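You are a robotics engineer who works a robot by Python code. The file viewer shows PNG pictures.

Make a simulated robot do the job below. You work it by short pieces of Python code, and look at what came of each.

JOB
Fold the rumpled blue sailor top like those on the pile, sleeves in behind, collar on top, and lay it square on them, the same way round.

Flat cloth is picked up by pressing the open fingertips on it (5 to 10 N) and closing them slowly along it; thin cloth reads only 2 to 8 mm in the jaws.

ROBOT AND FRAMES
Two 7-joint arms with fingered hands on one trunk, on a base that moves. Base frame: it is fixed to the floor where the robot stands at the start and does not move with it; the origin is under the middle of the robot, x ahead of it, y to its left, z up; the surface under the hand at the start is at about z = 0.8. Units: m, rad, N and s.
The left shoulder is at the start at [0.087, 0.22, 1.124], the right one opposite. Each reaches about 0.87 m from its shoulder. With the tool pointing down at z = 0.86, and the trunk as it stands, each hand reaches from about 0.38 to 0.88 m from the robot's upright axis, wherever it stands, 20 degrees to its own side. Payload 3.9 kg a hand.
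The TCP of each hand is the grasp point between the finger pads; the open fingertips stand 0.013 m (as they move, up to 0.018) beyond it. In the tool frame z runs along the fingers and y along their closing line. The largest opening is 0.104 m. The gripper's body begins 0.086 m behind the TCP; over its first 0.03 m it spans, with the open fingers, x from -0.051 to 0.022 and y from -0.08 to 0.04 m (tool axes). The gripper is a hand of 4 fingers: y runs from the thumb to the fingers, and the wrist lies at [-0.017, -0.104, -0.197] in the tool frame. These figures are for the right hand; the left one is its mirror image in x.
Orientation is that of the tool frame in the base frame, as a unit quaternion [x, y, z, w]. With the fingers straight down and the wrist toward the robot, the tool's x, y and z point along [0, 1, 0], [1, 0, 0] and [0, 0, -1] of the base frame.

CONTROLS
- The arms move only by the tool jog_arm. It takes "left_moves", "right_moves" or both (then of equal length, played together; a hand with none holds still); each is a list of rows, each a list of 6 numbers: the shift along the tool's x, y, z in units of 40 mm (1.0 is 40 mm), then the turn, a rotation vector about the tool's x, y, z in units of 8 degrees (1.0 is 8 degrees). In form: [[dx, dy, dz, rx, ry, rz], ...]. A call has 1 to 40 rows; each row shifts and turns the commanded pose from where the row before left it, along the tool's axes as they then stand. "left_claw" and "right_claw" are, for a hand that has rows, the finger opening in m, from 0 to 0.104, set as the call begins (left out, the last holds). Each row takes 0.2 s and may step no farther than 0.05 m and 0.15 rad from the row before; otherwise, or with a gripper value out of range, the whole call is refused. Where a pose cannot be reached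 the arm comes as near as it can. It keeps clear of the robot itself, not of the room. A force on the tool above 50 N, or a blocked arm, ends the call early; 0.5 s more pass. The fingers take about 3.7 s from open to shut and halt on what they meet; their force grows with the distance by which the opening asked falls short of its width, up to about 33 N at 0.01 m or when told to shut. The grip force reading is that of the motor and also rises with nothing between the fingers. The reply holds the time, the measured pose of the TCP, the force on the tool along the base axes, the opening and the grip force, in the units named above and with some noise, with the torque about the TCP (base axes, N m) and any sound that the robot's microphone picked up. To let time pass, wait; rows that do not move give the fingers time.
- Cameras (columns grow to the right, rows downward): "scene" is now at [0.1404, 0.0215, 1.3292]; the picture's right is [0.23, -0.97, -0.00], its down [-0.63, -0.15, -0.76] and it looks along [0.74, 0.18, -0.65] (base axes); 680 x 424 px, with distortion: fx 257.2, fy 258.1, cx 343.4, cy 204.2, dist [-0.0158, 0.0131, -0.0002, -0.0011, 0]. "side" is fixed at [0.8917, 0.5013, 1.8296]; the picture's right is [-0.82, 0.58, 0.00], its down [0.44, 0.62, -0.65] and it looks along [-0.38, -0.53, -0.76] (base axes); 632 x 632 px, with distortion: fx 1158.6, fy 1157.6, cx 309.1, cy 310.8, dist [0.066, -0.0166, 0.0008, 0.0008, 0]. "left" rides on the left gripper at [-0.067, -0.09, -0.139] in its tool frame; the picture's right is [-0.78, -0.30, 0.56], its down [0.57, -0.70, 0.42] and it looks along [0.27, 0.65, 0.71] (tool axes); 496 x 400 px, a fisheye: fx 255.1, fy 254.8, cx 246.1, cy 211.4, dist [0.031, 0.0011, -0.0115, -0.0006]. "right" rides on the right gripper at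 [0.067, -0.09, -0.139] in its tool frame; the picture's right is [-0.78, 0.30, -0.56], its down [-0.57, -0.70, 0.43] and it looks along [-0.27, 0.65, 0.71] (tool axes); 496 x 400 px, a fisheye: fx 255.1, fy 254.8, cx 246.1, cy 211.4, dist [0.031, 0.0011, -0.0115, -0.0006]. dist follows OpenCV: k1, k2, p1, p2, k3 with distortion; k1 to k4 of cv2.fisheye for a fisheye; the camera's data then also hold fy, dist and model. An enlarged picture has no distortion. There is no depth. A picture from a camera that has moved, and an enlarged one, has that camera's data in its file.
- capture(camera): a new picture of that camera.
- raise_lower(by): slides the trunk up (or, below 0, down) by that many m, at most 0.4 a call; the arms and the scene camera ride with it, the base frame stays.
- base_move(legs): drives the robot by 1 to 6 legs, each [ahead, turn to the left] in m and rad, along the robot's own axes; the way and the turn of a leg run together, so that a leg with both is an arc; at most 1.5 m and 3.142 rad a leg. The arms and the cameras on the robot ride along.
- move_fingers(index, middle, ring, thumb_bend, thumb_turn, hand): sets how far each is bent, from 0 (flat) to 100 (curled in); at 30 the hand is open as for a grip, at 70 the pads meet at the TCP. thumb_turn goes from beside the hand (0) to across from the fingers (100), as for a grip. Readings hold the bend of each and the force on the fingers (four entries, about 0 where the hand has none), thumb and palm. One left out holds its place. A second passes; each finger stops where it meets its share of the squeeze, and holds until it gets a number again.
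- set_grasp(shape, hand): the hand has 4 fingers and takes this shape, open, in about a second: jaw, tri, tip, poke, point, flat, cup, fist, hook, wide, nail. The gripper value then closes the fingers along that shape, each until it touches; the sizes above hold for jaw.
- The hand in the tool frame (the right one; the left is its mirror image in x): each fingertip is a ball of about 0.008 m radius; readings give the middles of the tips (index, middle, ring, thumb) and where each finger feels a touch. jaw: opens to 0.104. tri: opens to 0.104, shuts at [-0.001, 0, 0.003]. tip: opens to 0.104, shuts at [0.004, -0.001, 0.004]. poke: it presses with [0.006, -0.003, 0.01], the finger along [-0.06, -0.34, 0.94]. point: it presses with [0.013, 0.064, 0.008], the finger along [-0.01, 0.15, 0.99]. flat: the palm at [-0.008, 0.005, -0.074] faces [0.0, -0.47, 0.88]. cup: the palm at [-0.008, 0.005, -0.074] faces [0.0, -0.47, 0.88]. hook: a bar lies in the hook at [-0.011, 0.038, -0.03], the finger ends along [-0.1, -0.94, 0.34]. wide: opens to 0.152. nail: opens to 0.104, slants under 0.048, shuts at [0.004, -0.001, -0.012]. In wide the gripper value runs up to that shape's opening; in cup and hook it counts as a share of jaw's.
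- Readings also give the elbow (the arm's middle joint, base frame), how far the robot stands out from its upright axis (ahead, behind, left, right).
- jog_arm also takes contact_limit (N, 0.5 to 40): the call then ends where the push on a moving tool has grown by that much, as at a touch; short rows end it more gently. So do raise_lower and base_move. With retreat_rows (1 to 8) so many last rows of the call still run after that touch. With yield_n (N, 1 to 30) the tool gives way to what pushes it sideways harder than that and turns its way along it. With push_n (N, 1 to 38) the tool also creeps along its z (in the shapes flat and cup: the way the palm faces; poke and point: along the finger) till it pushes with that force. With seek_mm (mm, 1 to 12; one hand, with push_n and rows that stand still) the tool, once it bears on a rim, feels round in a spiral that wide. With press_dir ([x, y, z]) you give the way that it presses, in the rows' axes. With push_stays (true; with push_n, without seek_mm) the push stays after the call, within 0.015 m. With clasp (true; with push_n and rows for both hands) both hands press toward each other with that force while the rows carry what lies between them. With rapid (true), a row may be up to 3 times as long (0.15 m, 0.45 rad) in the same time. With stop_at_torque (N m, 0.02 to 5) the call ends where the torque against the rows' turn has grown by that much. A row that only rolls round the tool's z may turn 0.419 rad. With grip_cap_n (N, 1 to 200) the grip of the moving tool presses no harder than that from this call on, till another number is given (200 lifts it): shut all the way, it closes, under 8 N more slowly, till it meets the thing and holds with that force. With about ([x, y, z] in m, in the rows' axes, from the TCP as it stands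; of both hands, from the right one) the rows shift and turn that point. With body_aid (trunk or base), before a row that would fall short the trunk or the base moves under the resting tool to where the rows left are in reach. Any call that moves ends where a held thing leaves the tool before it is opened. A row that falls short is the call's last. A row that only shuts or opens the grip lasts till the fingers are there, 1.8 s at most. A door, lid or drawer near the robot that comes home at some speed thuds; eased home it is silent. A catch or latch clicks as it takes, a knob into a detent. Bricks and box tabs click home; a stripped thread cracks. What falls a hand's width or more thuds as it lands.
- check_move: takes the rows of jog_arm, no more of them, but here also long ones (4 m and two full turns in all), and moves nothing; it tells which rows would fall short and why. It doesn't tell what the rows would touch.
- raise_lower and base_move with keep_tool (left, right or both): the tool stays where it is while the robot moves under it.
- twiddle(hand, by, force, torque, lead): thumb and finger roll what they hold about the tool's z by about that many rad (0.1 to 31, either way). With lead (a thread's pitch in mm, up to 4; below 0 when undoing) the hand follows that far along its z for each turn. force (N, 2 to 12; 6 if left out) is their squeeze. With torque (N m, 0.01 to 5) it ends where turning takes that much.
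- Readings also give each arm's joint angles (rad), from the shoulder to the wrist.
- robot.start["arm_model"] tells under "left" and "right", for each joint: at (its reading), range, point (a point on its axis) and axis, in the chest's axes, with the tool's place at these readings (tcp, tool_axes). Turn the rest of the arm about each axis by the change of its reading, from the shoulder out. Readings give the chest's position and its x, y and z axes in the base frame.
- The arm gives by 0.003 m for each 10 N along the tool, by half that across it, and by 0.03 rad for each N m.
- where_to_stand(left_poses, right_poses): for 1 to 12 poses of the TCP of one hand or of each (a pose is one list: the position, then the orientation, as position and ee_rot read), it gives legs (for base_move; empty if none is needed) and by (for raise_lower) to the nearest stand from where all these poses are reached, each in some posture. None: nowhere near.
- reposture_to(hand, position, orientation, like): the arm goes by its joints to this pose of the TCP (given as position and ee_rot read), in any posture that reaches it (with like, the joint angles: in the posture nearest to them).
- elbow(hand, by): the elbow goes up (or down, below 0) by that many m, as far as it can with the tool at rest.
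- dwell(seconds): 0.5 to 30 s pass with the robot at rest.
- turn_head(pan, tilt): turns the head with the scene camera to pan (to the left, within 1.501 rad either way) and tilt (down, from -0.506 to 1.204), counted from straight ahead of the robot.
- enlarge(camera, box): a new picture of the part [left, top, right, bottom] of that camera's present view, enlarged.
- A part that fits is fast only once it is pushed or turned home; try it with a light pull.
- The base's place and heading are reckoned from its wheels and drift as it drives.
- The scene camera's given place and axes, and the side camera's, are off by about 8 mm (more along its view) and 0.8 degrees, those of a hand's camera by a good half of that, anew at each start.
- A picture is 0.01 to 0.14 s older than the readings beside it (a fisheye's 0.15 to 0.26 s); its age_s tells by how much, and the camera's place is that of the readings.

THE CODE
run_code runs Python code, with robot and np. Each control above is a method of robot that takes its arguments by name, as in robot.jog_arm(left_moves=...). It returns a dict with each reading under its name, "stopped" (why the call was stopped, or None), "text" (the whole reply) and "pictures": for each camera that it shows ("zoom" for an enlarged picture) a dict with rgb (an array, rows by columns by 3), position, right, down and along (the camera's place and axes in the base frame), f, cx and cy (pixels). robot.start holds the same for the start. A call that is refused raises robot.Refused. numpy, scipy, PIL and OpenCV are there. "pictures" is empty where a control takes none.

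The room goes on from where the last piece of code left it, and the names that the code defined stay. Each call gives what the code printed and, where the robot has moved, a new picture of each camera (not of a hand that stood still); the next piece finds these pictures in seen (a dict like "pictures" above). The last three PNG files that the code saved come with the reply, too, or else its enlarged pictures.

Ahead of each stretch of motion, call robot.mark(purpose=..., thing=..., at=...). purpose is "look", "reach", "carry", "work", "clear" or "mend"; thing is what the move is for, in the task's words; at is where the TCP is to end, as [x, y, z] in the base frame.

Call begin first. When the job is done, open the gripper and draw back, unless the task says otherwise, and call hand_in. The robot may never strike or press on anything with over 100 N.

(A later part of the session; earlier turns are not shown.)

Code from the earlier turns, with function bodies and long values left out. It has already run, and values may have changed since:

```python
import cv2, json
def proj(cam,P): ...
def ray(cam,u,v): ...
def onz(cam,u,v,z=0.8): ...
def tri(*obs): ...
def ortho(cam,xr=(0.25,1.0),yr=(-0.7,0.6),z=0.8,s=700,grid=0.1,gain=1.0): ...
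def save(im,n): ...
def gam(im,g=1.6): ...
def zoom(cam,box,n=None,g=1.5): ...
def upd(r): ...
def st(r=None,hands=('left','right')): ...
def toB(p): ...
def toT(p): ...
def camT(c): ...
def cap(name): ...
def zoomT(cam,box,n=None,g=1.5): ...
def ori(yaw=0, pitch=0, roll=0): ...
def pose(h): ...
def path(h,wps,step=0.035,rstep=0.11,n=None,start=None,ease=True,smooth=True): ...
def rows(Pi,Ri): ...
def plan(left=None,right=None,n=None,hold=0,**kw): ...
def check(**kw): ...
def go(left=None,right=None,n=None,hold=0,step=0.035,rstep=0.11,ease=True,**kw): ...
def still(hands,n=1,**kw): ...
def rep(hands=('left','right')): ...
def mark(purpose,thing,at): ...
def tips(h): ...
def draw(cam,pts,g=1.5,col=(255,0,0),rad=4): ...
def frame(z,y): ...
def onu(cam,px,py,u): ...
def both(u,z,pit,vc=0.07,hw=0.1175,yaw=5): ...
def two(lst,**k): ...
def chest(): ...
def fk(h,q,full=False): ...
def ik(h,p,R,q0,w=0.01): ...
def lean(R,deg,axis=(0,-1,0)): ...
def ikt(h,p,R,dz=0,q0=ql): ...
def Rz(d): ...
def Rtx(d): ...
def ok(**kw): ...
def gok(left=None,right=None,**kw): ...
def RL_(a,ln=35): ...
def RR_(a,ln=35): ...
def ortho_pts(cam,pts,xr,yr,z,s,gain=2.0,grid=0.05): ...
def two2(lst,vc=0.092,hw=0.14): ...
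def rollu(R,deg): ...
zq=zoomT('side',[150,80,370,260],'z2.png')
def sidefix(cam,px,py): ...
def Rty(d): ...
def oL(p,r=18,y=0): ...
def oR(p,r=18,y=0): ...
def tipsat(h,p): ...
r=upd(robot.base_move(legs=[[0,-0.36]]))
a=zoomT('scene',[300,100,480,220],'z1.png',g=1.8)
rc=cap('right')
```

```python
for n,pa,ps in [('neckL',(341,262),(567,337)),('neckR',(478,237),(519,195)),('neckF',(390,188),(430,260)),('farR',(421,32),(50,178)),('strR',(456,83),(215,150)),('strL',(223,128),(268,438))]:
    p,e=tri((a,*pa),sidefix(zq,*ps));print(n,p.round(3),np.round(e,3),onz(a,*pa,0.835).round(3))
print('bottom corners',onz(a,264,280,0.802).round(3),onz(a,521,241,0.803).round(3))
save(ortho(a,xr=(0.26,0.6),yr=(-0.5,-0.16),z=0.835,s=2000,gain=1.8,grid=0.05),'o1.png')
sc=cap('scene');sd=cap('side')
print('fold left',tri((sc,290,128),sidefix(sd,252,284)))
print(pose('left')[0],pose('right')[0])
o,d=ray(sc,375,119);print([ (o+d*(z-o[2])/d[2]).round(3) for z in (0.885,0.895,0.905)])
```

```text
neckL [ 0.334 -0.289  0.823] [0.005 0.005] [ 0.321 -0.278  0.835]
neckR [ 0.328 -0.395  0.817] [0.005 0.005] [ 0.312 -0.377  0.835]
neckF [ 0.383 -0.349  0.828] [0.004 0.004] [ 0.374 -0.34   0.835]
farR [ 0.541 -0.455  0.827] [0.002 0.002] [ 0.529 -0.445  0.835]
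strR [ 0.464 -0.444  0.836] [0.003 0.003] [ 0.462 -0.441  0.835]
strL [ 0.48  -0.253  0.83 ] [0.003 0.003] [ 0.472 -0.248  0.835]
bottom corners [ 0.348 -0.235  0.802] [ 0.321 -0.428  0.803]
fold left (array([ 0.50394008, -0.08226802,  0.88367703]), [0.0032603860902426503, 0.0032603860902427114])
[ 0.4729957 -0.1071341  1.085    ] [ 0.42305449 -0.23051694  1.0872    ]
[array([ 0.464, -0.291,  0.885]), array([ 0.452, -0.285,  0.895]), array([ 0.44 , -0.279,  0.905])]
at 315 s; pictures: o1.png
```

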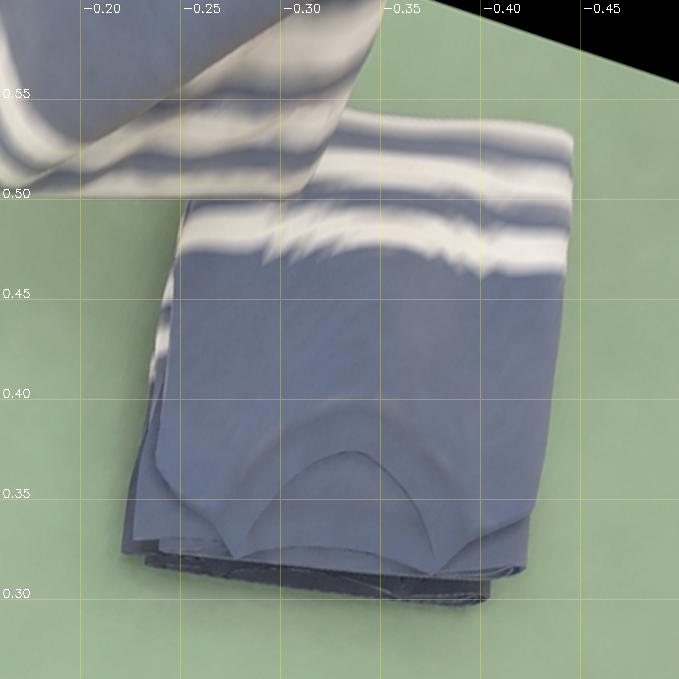

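```python
rc=cap('right');save(ortho(rc,xr=(0.26,0.6),yr=(-0.5,-0.16),z=0.83,s=1500,gain=1.8,grid=0.05),'o1.png')
PC=np.array([0.435,-0.342]);PH=-6.0
def pp(s,z,p,l=0.0,hw=0.0662,roll=16,ph=None):
    ph=PH if ph is None else ph
    e=np.array([np.cos(np.radians(ph)),np.sin(np.radians(ph))]);n=np.array([-e[1],e[0]])
    c=PC+s*e+l*n
    return (np.r_[c+hw*n,z],Rz(ph)@oL(p,roll)),(np.r_[c-hw*n,z+0.003],Rz(ph)@oR(p,roll))
def pw(lst,**k):
    q=[pp(*x,**k) for x in lst];return dict(left=[x[0] for x in q],right=[x[1] for x in q])
ARC=[(0.045,1.008,24),(-0.003,0.975,30),(-0.038,0.93,38),(-0.056,0.89,46),(-0.06,0.866,52)]
print(ok(**pw([(0.095,1.075,18),(0.095,1.04,18)]+ARC)))
mark('carry','folded top to the pile',pp(-0.06,0.866,52)[0][0])
gok(**pw([(0.09,1.085,18),(0.095,1.045,18)]),step=0.022,hold=4)
a=zoomT('scene',[320,50,470,200],'z1.png',g=1.8)
bz=zoomT('side',[100,0,380,260],'z3.png',g=1.8)
```

```text
True
t 319.2 stopped None
  left [ 0.536  -0.2855  1.046 ] z [ 0.27 -0.31 -0.91] y [ 0.95 -0.1   0.31] F [-0.1 -0.9 -0.4] w 0.0008 gf 33.3 ff [0.1, 0.1, 0.0, 0.0, 0.1, 0.1] j [ 1.64  0.72 -1.48  1.55  0.76 -1.12  1.78] elb [0.31 0.14 1.18]
  right [ 0.5227 -0.4163  1.0488] z [ 0.32  0.25 -0.91] y [ 0.95 -0.1   0.31] F [-0.5  1.2 -0.8] w 0.0 gf 33.2 ff [0.0, 0.0, 0.1, 0.1, 0.0, 0.0] j [ 1.2   0.93 -0.84  1.4   1.28 -0.83  0.48] elb [ 0.02 -0.48  1.1 ]
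at 320 s; pictures: scene, right, left, side, o1.png, z1.png, z3.png
```

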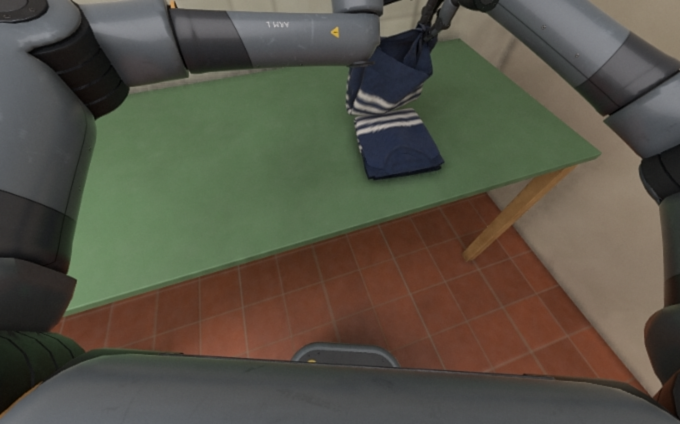

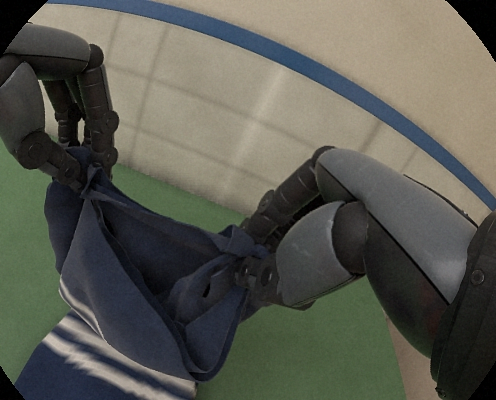

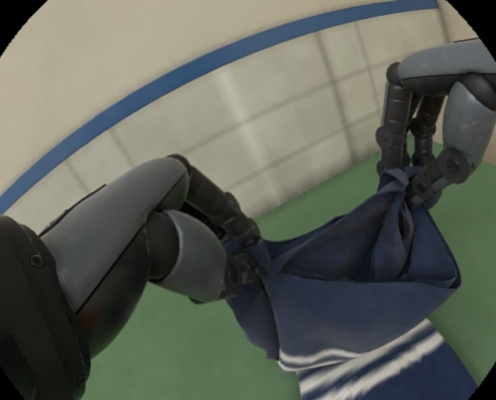

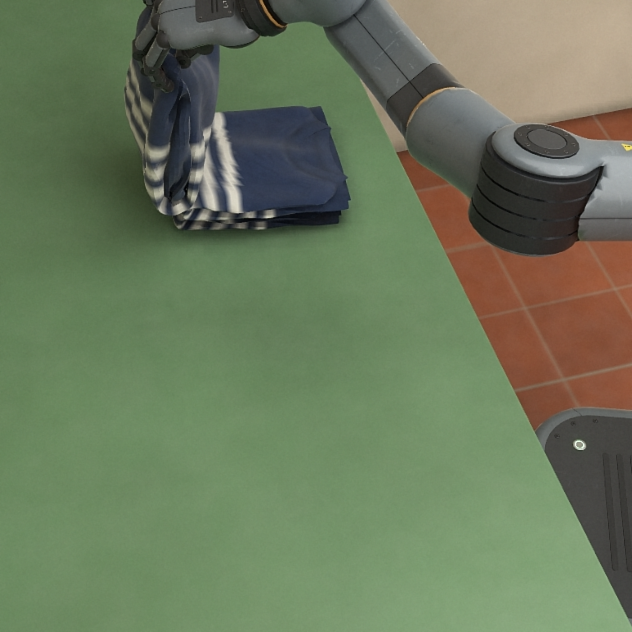

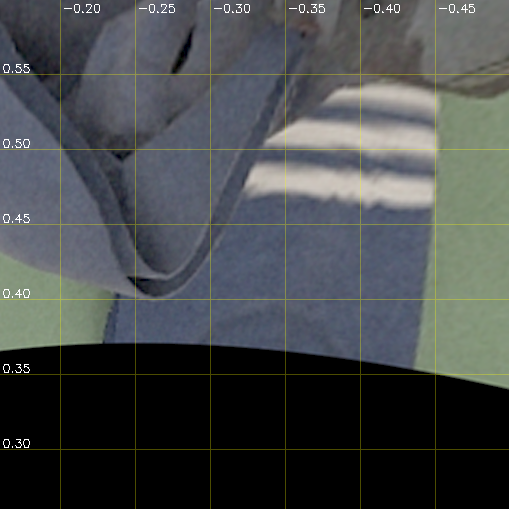

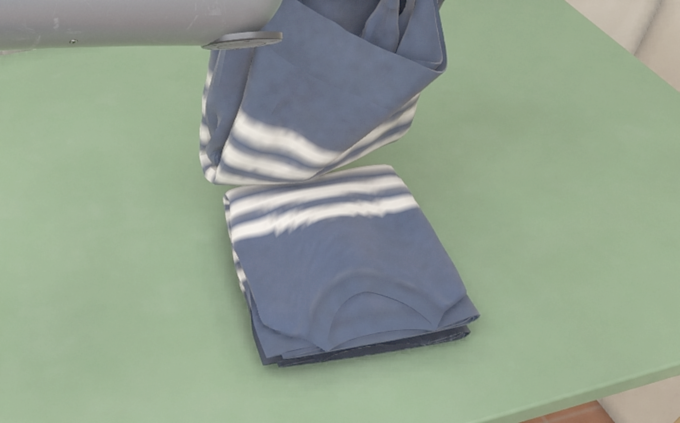

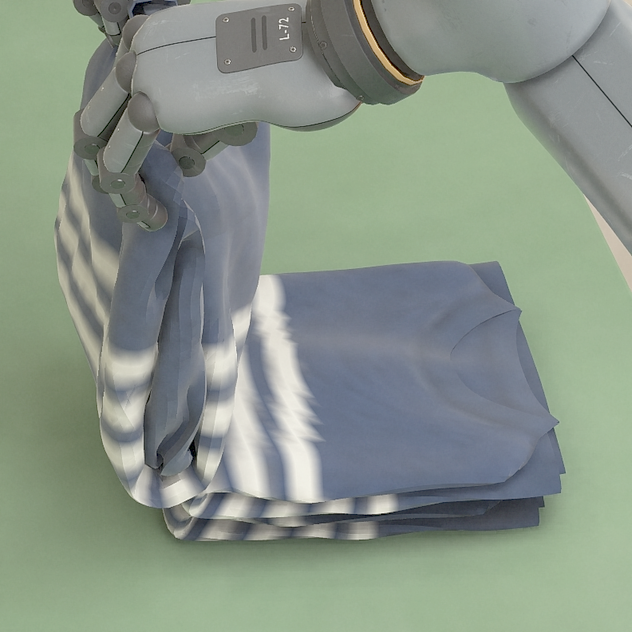

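```python
def sidefix2(cam,px,py):
    k=cam['f']/1158.6;return (cam,px-DX*k,py-DY*k)
# side-camera offset from the pile's own points, as the head camera now places them
ref=[(onz(a,329,350,0.826),(559,424)),(onz(a,437,330,0.826),(521,311)),(onz(a,363,291,0.83),(450,358))]
k=bz['f']/1158.6
dd=np.array([(np.array(q)-proj(bz,p)[0])/k for p,q in ref]);print(dd);DX,DY=dd.mean(0)
for n,pa,ps in [('bottom left',(213,183),(163,507)),('bottom right',(412,130),(57,265)),('pile farL',(228,193),(196,498))]:
    p,e=tri((a,*pa),sidefix2(bz,*ps));print(n,p.round(3),np.round(e,3))
print('pile farR',onz(a,392,166,0.83).round(3))
for z in (0.84,0.85,0.86): print(z,'mid',onz(a,315,178,z).round(3),'R',onz(a,405,138,z).round(3))
```

```text
[[ 1.62432572 14.57172045]
 [-1.49476056 14.36576839]
 [ 3.19002265  9.29671034]]
bottom left [ 0.559 -0.259  0.838] [0.001 0.001]
bottom right [ 0.583 -0.498  0.829] [0.004 0.004]
pile farL [ 0.54  -0.268  0.835] [0.003 0.003]
pile farR [ 0.536 -0.452  0.83 ]
0.84 mid [ 0.531 -0.36   0.84 ] R [ 0.563 -0.479  0.84 ]
0.85 mid [ 0.519 -0.353  0.85 ] R [ 0.55  -0.469  0.85 ]
0.86 mid [ 0.507 -0.346  0.86 ] R [ 0.538 -0.46   0.86 ]
at 320 s; pictures: none, as the robot has not moved
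```

```python
mark('carry','folded top onto the pile',pp(-0.06,0.866,52)[0][0])
gok(**pw([(0.082,1.034,19,0.003),(0.04,1.010,24,0.003),(-0.003,0.973,30,0.003),(-0.035,0.928,38,0.002)]),step=0.015,rstep=0.06)
a=zoomT('scene',[330,80,470,200],'z1.png',g=1.8)
bz=zoomT('side',[130,20,380,260],'z3.png',g=1.8)
lz=zoomT('left',[200,120,490,400]);rz=zoomT('right',[10,120,300,400])
save(np.hstack([gam(lz['rgb'],2.2),gam(rz['rgb'],2.2)]),'z2.png')
```

```text
t 323.0 stopped None
  left [ 0.4074 -0.27    0.9278] z [ 0.56 -0.33 -0.76] y [ 0.78 -0.08  0.61] F [ 0.  -0.6  0. ] w 0.0008 gf 33.2 ff [0.0, 0.1, 0.0, 0.0, 0.0, 0.0] j [ 1.46  0.64 -1.76  1.91  0.06 -1.53  2.27] elb [0.31 0.14 1.12]
  right [ 0.394  -0.4031  0.9309] z [ 0.62  0.21 -0.76] y [ 0.78 -0.08  0.62] F [-0.2  1.3 -0.1] w 0.0 gf 32.7 ff [0.1, 0.0, 0.0, 0.0, 0.1, 0.0] j [ 0.32  1.05 -0.54  1.97  0.4  -0.34  0.9 ] elb [-0.15 -0.49  0.98]
at 323 s; pictures: scene, right, left, side, z1.png, z3.png, z2.png
```

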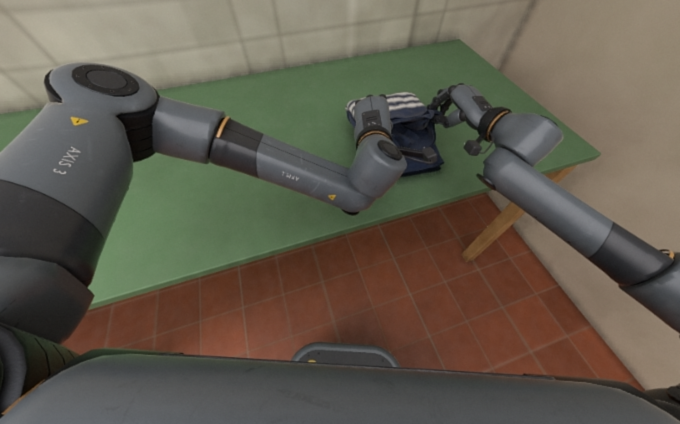

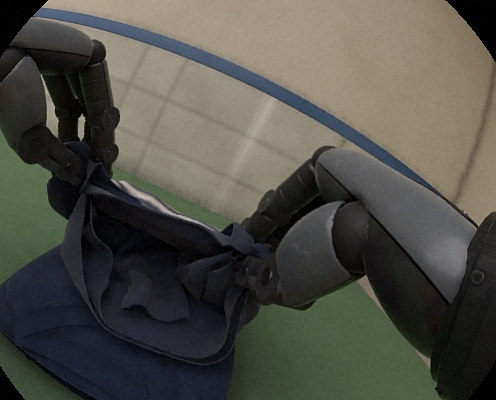

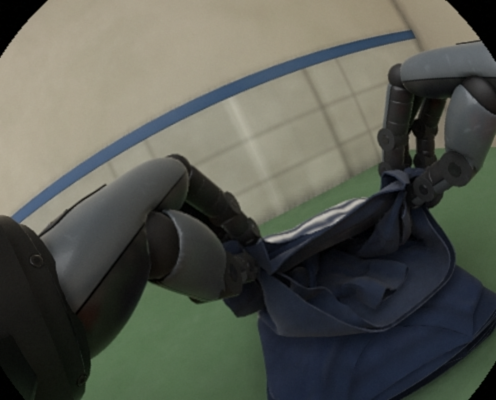

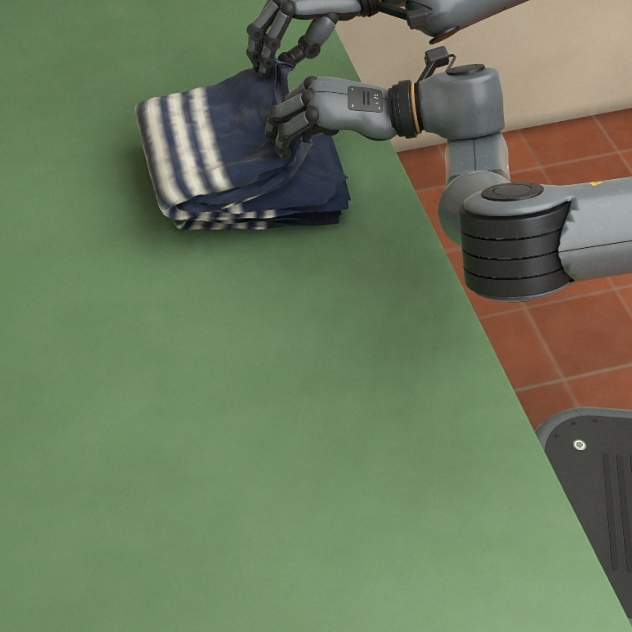

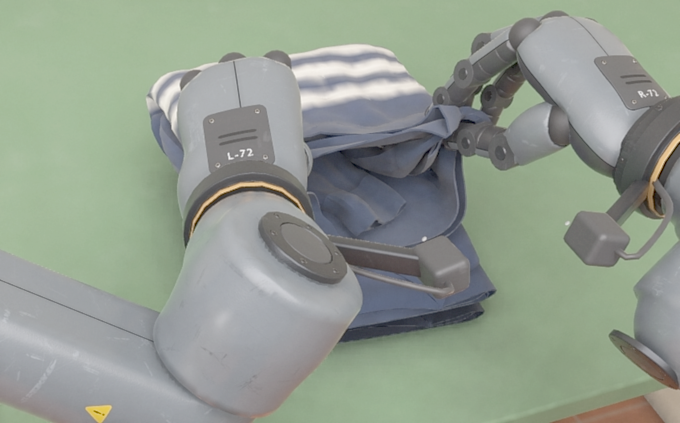

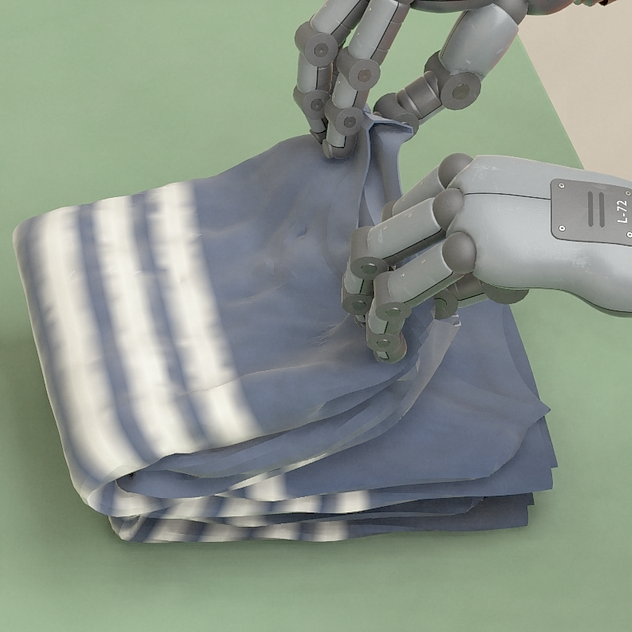

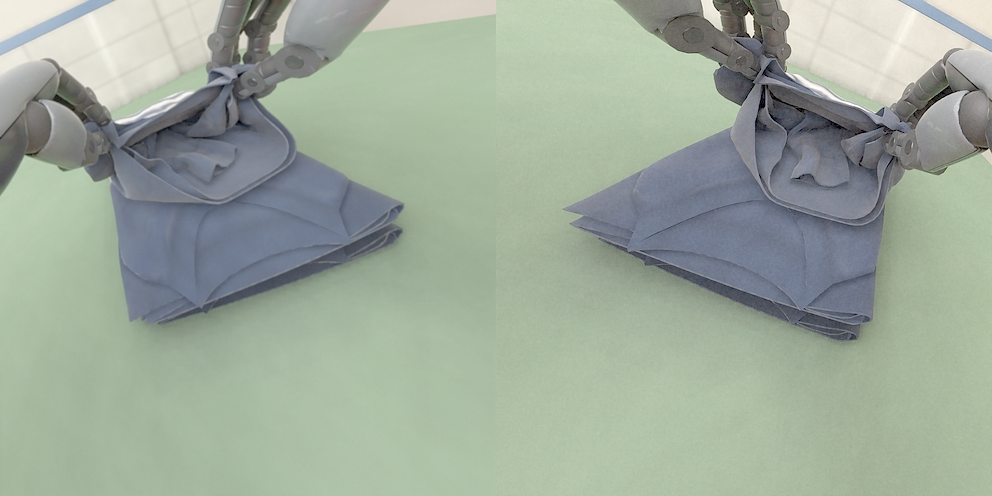

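```python
for n,pa,ps in [('fold farL',(150,97),(84,490)),('fold farR',(385,48),(18,232))]:
    p,e=tri((a,*pa),sidefix2(bz,*ps));print(n,p.round(3),np.round(e,3))
    print([onz(*sidefix2(bz,*ps),z).round(3) for z in (0.835,0.85,0.865)])
print('pile farL',onz(*sidefix2(bz,110,520),0.815).round(3))
print('pile farR',onz(*sidefix2(zq,44,195),0.825).round(3),'pile farL top',onz(*sidefix2(zq,85,440),0.825).round(3))
print('hem',tri((lz,205,202),(rz,800-496,212)),tri((lz,295,155),(rz,868-496,222)))
print('pile neckF',tri((lz,228,198),(rz,757-496,202)),'neckL',tri((lz,203,305),(rz,632-496,249)),'neckR',tri((lz,350,241),(rz,803-496,308)))
```

```text
fold farL [ 0.57  -0.251  0.858] [0.001 0.001]
[array([ 0.568, -0.275,  0.835]), array([ 0.569, -0.259,  0.85 ]), array([ 0.57 , -0.243,  0.865])]
fold farR [ 0.57  -0.459  0.856] [0.003 0.003]
[array([ 0.568, -0.481,  0.835]), array([ 0.569, -0.462,  0.85 ]), array([ 0.57 , -0.443,  0.865])]
pile farL [ 0.557 -0.272  0.815]
pile farR [ 0.537 -0.44   0.825] pile farL top [ 0.548 -0.273  0.825]
hem (array([ 0.43513112, -0.35010932,  0.76761738]), [0.0018701509035475006, 0.0018701509035474624]) (array([ 0.36618855, -0.41100243,  0.85091611]), [0.0029041839170323856, 0.0029041839170323956])
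pile neckF (array([ 0.33349366, -0.32770335,  0.8788752 ]), [0.0009862665973738082, 0.0009862665973737132]) neckL (array([ 0.31678291, -0.28261428,  0.84344432]), [0.00028684916196824865, 0.00028684916196817226]) neckR (array([ 0.31816527, -0.38141998,  0.82599807]), [2.3851959337484407e-05, 2.385195933740031e-05])
at 323 s; pictures: none, as the robot has not moved
```

```python
def pw2(lst,dR=0.0,**k):
    d=pw(lst,**k);e=np.array([np.cos(np.radians(PH)),np.sin(np.radians(PH)),0])
    d['right']=[(p-dR*e,R) for p,R in d['right']];d['left']=[(p+dR*e,R) for p,R in d['left']];return d
mark('carry','folded top square onto the pile',pp(-0.07,0.868,50)[0][0])
gok(**pw2([(-0.058,0.922,42,0.001),(-0.070,0.895,46,0.001)],dR=0.003),step=0.01,rstep=0.06)
a=zoomT('scene',[330,80,470,200],'z1.png',g=1.8)
bz=zoomT('side',[130,20,380,260],'z3.png',g=1.8)
lz=zoomT('left',[200,120,490,400]);rz=zoomT('right',[10,120,300,400])
save(np.hstack([gam(lz['rgb'],2.2),gam(rz['rgb'],2.2)]),'z2.png')
```

```text
t 325.0 stopped None
  left [ 0.3756 -0.2682  0.8949] z [ 0.66 -0.35 -0.67] y [ 0.69 -0.07  0.72] F [-0.1 -0.5  0.3] w 0.0008 gf 33.1 ff [0.1, 0.0, 0.0, 0.0, 0.0, 0.0] j [ 1.41  0.53 -1.88  1.87 -0.11 -1.68  2.36] elb [0.3  0.12 1.09]
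  right [ 0.3554 -0.3987  0.8977] z [ 0.72  0.2  -0.67] y [ 0.69 -0.08  0.72] F [ 0.1  1.1 -0.2] w 0.0 gf 33.3 ff [0.0, 0.1, 0.0, 0.0, 0.0, 0.1] j [ 0.05  0.89 -0.39  2.    0.2  -0.16  0.83] elb [-0.2  -0.45  0.92]
at 326 s; pictures: scene, right, left, side, z1.png, z3.png, z2.png
```

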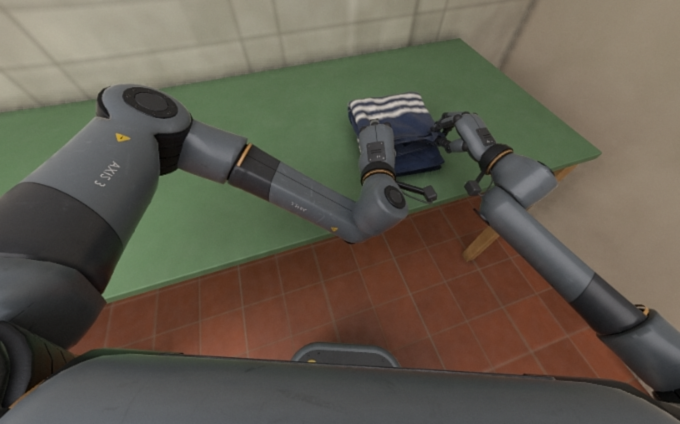

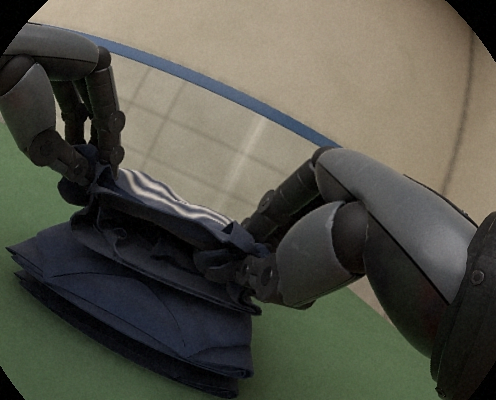

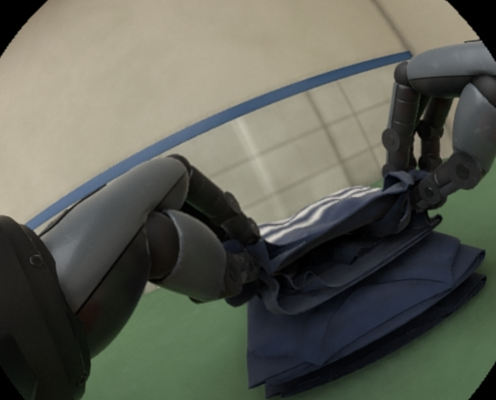

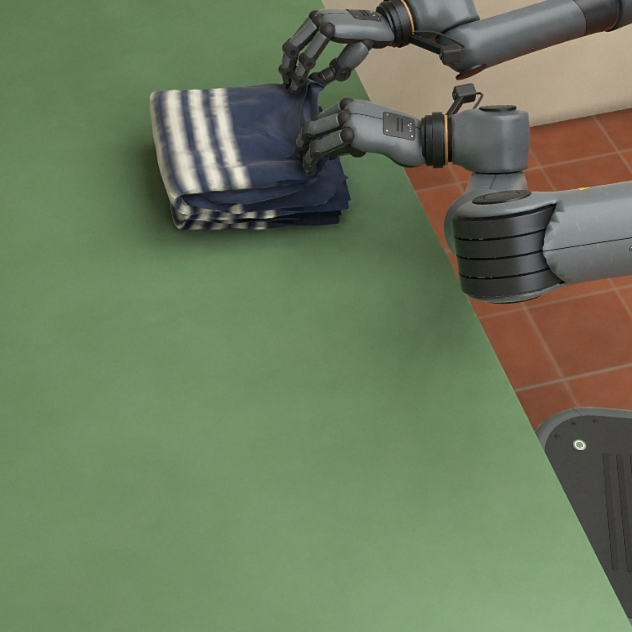

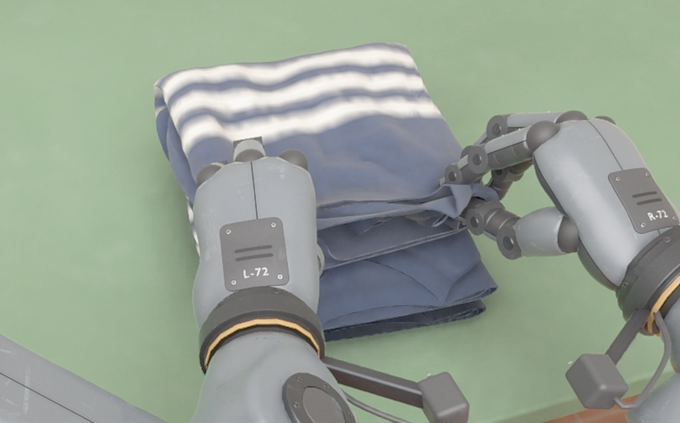

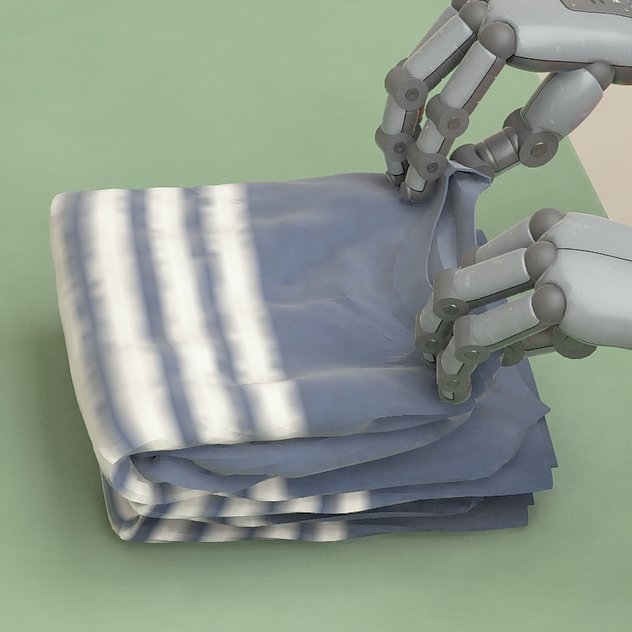

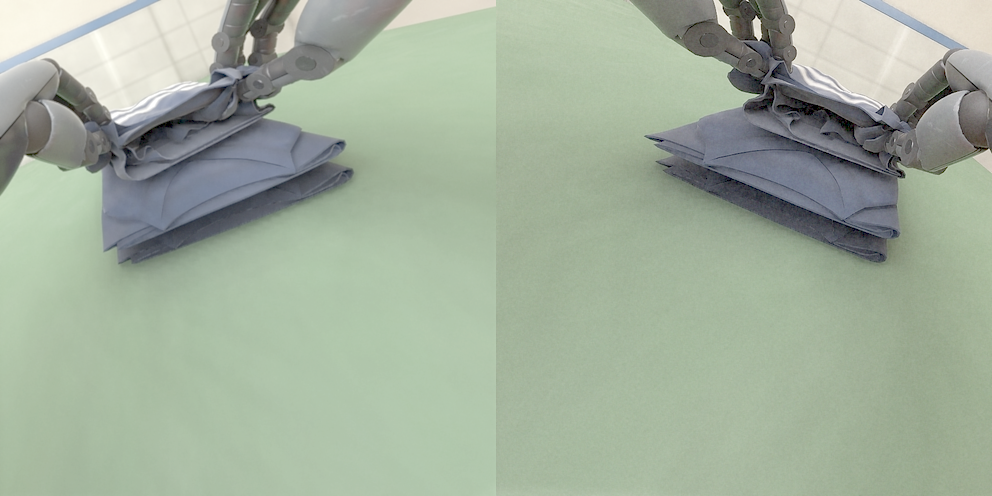

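```python
rep()
zoomT('scene',[330,80,470,200],'z1.png')
zoomT('side',[130,20,380,260],'z2.png')
import inspect
```

```text
t 325.0 stopped None
  left [ 0.3756 -0.2682  0.8949] z [ 0.66 -0.35 -0.67] y [ 0.69 -0.07  0.72] F [-0.1 -0.5  0.3] w 0.0008 gf 33.1 ff [0.1, 0.0, 0.0, 0.0, 0.0, 0.0] j [ 1.41  0.53 -1.88  1.87 -0.11 -1.68  2.36] elb [0.3  0.12 1.09]
  right [ 0.3554 -0.3987  0.8977] z [ 0.72  0.2  -0.67] y [ 0.69 -0.08  0.72] F [ 0.1  1.1 -0.2] w 0.0 gf 33.3 ff [0.0, 0.1, 0.0, 0.0, 0.0, 0.1] j [ 0.05  0.89 -0.39  2.    0.2  -0.16  0.83] elb [-0.2  -0.45  0.92]
at 328 s; pictures: z1.png, z2.png
```

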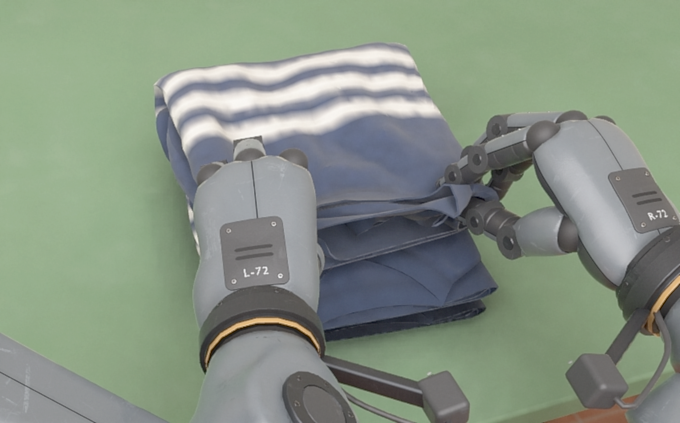

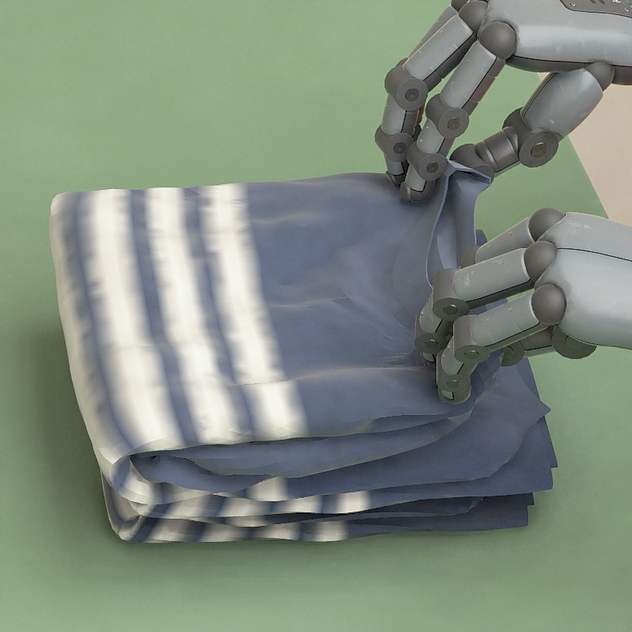

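```python
cl=cap('left');cr=cap('right')
save(gam(cl['rgb'],0.7) if True else None,'l.png');save(gam(cr['rgb'],0.7),'r.png')
```

```text
at 331 s; pictures: l.png, r.png
```

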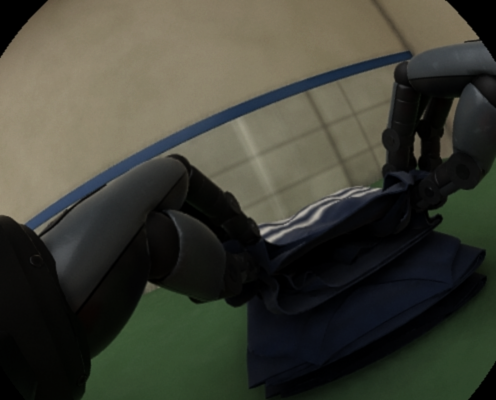

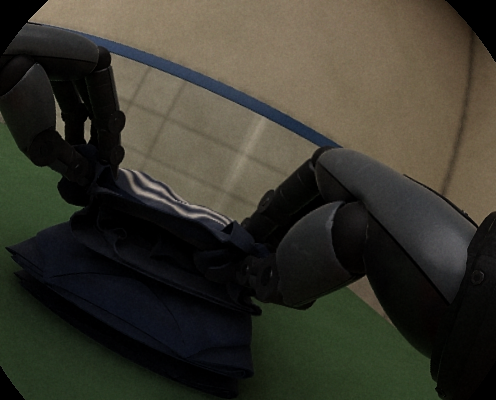

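```python
zl=zoomT('left',[220,140,496,400],'z1.png',g=2.2)
zr=zoomT('right',[0,140,290,400],'z2.png',g=2.2)
zs=zoomT('scene',[330,80,470,200],'z3.png',g=1.5)
```

```text
at 334 s; pictures: z1.png, z2.png, z3.png
```

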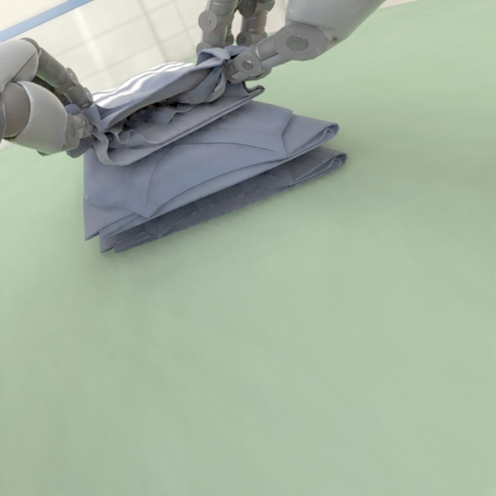

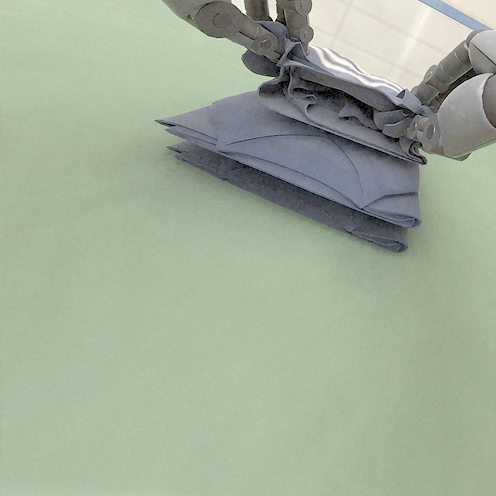

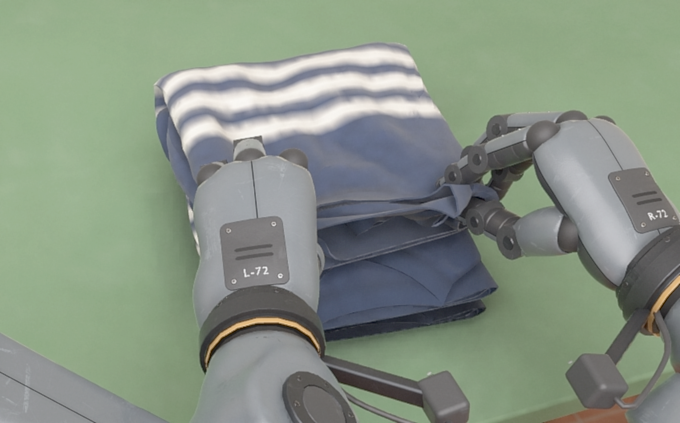

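```python
zd=zoomT('side',[130,20,380,260],'z2.png')
for nm,a,b in (('far right',(403,44),(54,200)),('far left',(160,80),(95,455)),('pile near right',(496,289),(484,233))):
    p,e=tri((zs,*a),sidefix2(zd,*b));print(nm,p.round(4),np.round(e,4))
for nm,b,z in (('pile2 fold left',(103,492),0.825),('pile1 fold left',(110,530),0.808),('pile2 near left',(550,408),0.828),('pile1 near left',(527,525),0.803),('my fold left',(95,462),0.85),('hem left',(500,385),0.855)):
    print(nm,onz(*sidefix2(zd,*b),z).round(4))
im=ortho(zs,xr=(0.28,0.62),yr=(-0.52,-0.18),z=0.86,s=1800,gain=1.5,grid=0.05);save(im,'o1.png')
```

```text
far right [ 0.5484 -0.4606  0.8703] [0.0021 0.0021]
far left [ 0.5622 -0.2565  0.8743] [0.0008 0.0008]
pile near right [ 0.3228 -0.4305  0.8233] [0.0003 0.0003]
pile2 fold left [ 0.558  -0.2816  0.825 ]
pile1 fold left [ 0.5578 -0.2718  0.808 ]
pile2 near left [ 0.3282 -0.2819  0.828 ]
pile1 near left [ 0.3548 -0.2278  0.803 ]
my fold left [ 0.5605 -0.2769  0.85  ]
hem left [ 0.3564 -0.2757  0.855 ]
at 336 s; pictures: z2.png, o1.png
```

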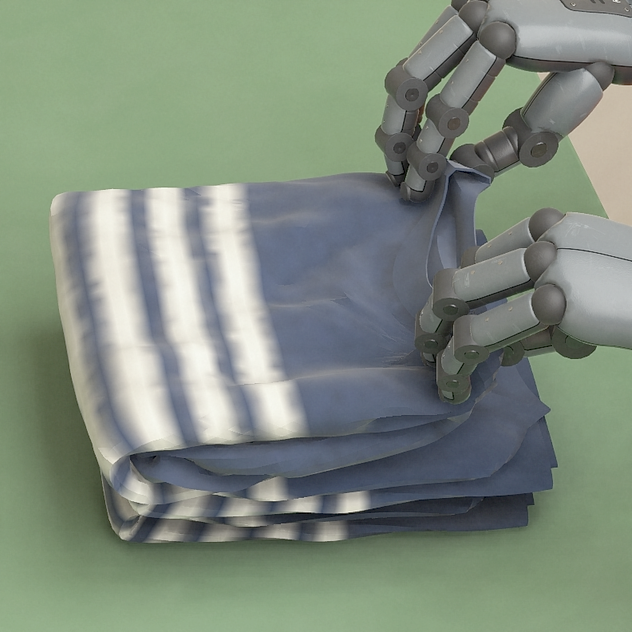

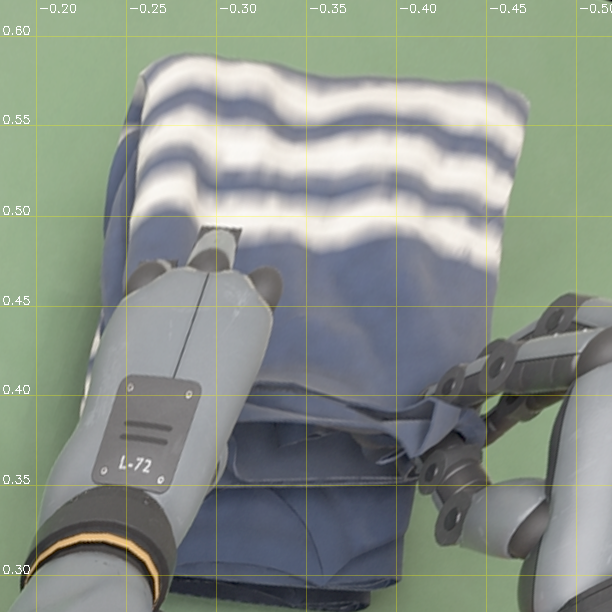

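```python
W=pw2([(-0.083,0.890,48,0.002),(-0.088,0.870,52,0.003)],dR=0.003)
print(ok(**W,step=0.008))
mark('carry','folded sailor top',W['left'][-1][0])
r=gok(**W,step=0.008)
zs=zoomT('scene',[330,80,470,200],'z1.png')
zd=zoomT('side',[130,20,380,260],'z2.png')
zl=zoomT('left',[220,140,440,340],'z3.png',g=2.2)
```

```text
True
t 340.4 stopped None
  left [ 0.3575 -0.2644  0.8701] z [ 0.72 -0.35 -0.6 ] y [ 0.62 -0.07  0.78] F [ 0.2 -0.7  0.6] w 0.0008 gf 33.2 ff [0.0, 0.1, 0.1, 0.0, 0.0, 0.0] j [ 1.38  0.44 -1.97  1.81 -0.2  -1.78  2.41] elb [0.3  0.1  1.07]
  right [ 0.3376 -0.396   0.8728] z [ 0.78  0.19 -0.6 ] y [ 0.61 -0.06  0.79] F [0.2 1.2 0.5] w 0.0 gf 32.7 ff [0.0, 0.0, 0.0, 0.0, 0.0, 0.0] j [-0.07  0.76 -0.35  1.96  0.11  0.    0.72] elb [-0.23 -0.41  0.9 ]
at 341 s; pictures: scene, right, left, side, z1.png, z2.png, z3.png
```

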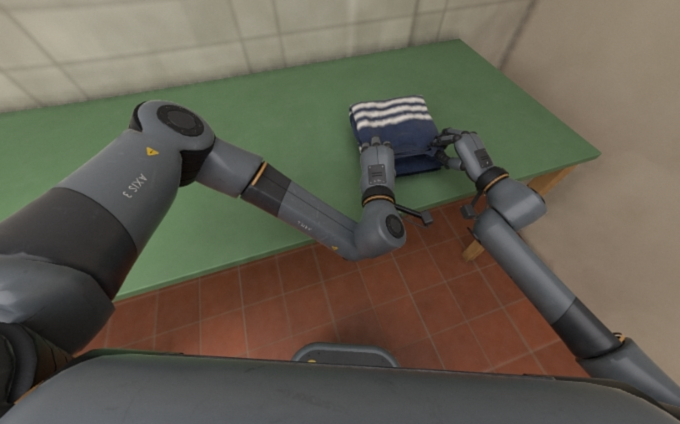

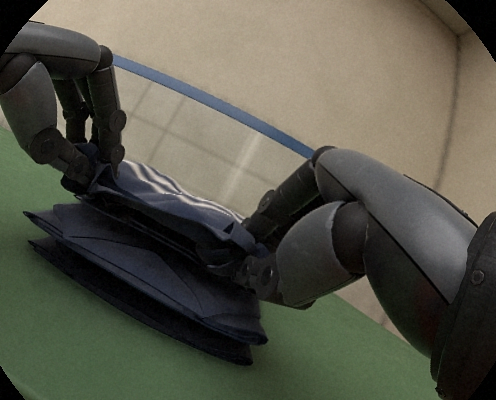

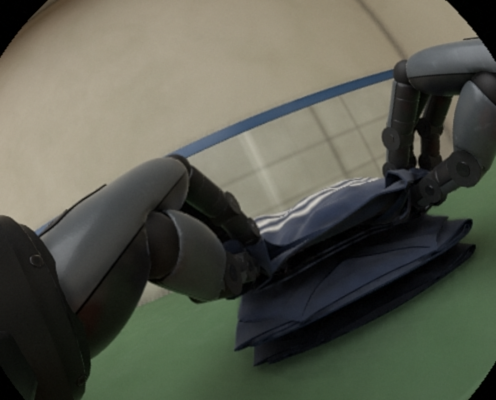

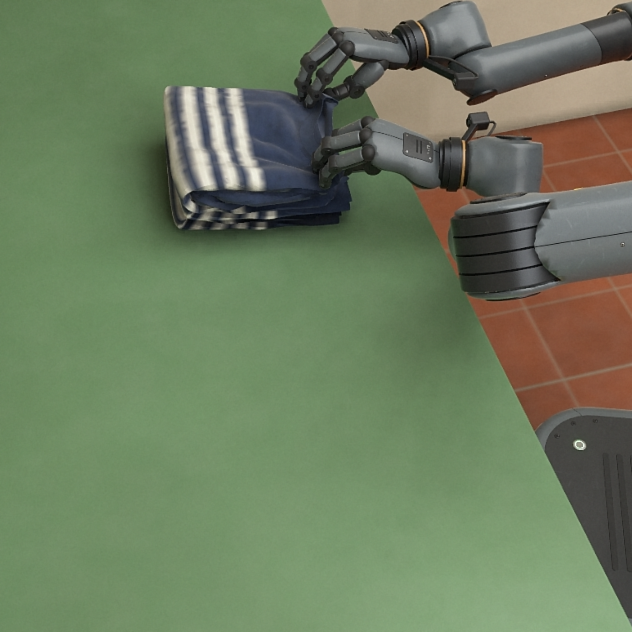

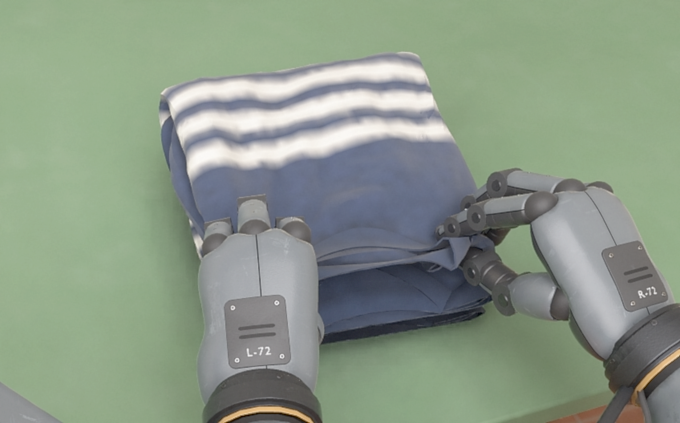

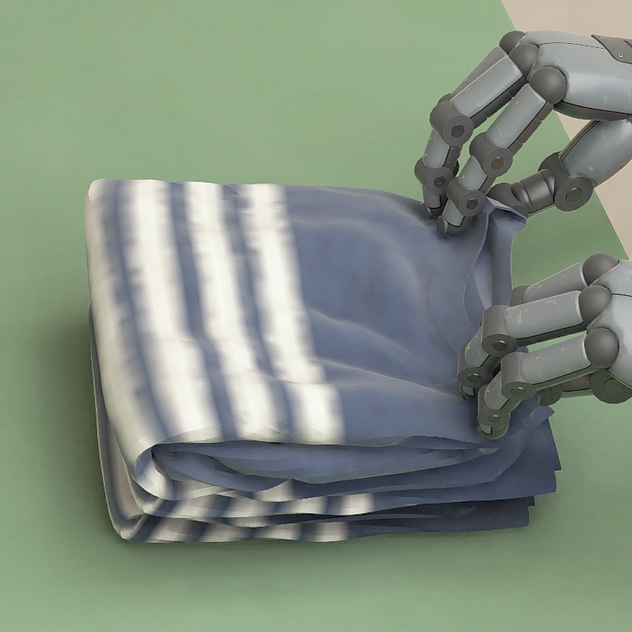

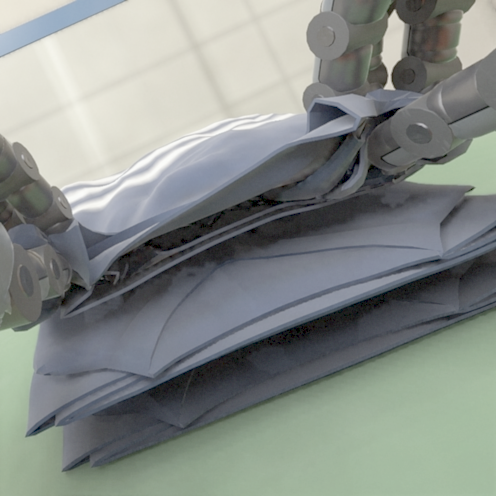

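```python
W1=pw2([(-0.089,0.868,52,0.003)],dR=0.003)
W2=pw2([(-0.110,0.866,52,0.003),(-0.135,0.868,52,0.003),(-0.155,0.885,50,0.003),(-0.165,0.93,46,0.003)],dR=0.003)
print(ok(**W1,n=1),ok(**W2,step=0.012))
print(tips('left'),tips('right'))
```

```text
True True
[[ 0.36688819 -0.27483439  0.87866511]
 [ 0.3735889  -0.25648474  0.87777021]
 [ 0.37030715 -0.23632492  0.86996561]
 [ 0.35850648 -0.26121648  0.87074301]] [[ 0.34597548 -0.38917925  0.87769378]
 [ 0.3504215  -0.40690683  0.87701866]
 [ 0.34269014 -0.42546807  0.8695269 ]
 [ 0.33539857 -0.39854765  0.86622024]]
at 344 s; pictures: scene, side
```

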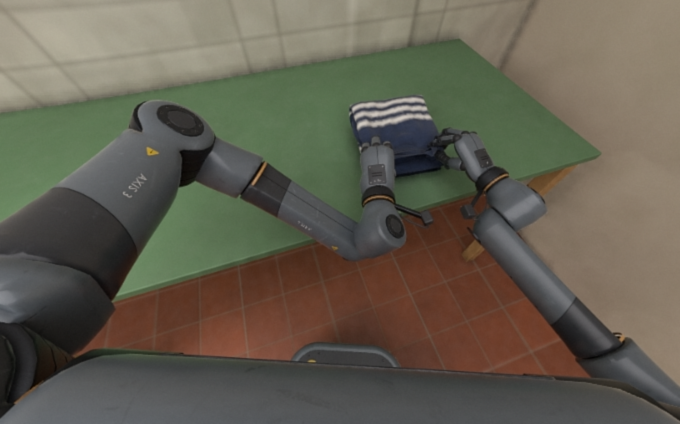

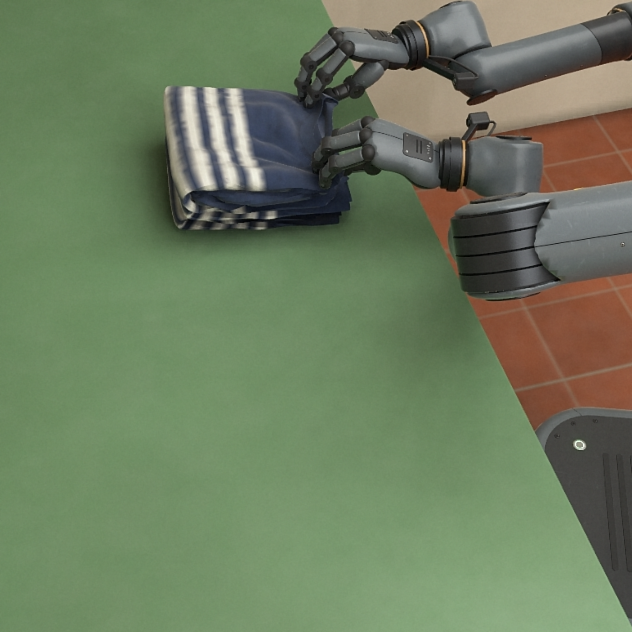

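```python
mark('clear','folded sailor top',W2['left'][1][0])
r=go(**W1,n=1,hold=4,left_claw=0.03,right_claw=0.03)
zl=zoomT('left',[220,140,440,340],'z3.png',g=2.2)
zd=zoomT('side',[130,20,380,260],'z2.png')
zr=zoomT('right',[40,140,290,380],'z1.png',g=2.2)
```

```text
t 345.3 stopped None
  left [ 0.3572 -0.264   0.8683] z [ 0.73 -0.35 -0.59] y [ 0.61 -0.06  0.79] F [-0.2  0.2  0.8] w 0.032 gf 0.0 ff [0.0, 0.1, 0.0, 0.0, 0.0, 0.0] j [ 1.37  0.44 -1.97  1.8  -0.21 -1.79  2.41] elb [0.29 0.1  1.07]
  right [ 0.3366 -0.3953  0.8715] z [ 0.78  0.2  -0.59] y [ 0.61 -0.07  0.79] F [-0.6  0.6  0. ] w 0.0304 gf 9.8 ff [0.0, 0.0, 0.0, 0.0, 0.1, 0.0] j [-0.08  0.75 -0.35  1.96  0.11  0.01  0.73] elb [-0.23 -0.41  0.89]
at 346 s; pictures: scene, right, left, side, z3.png, z2.png, z1.png
```

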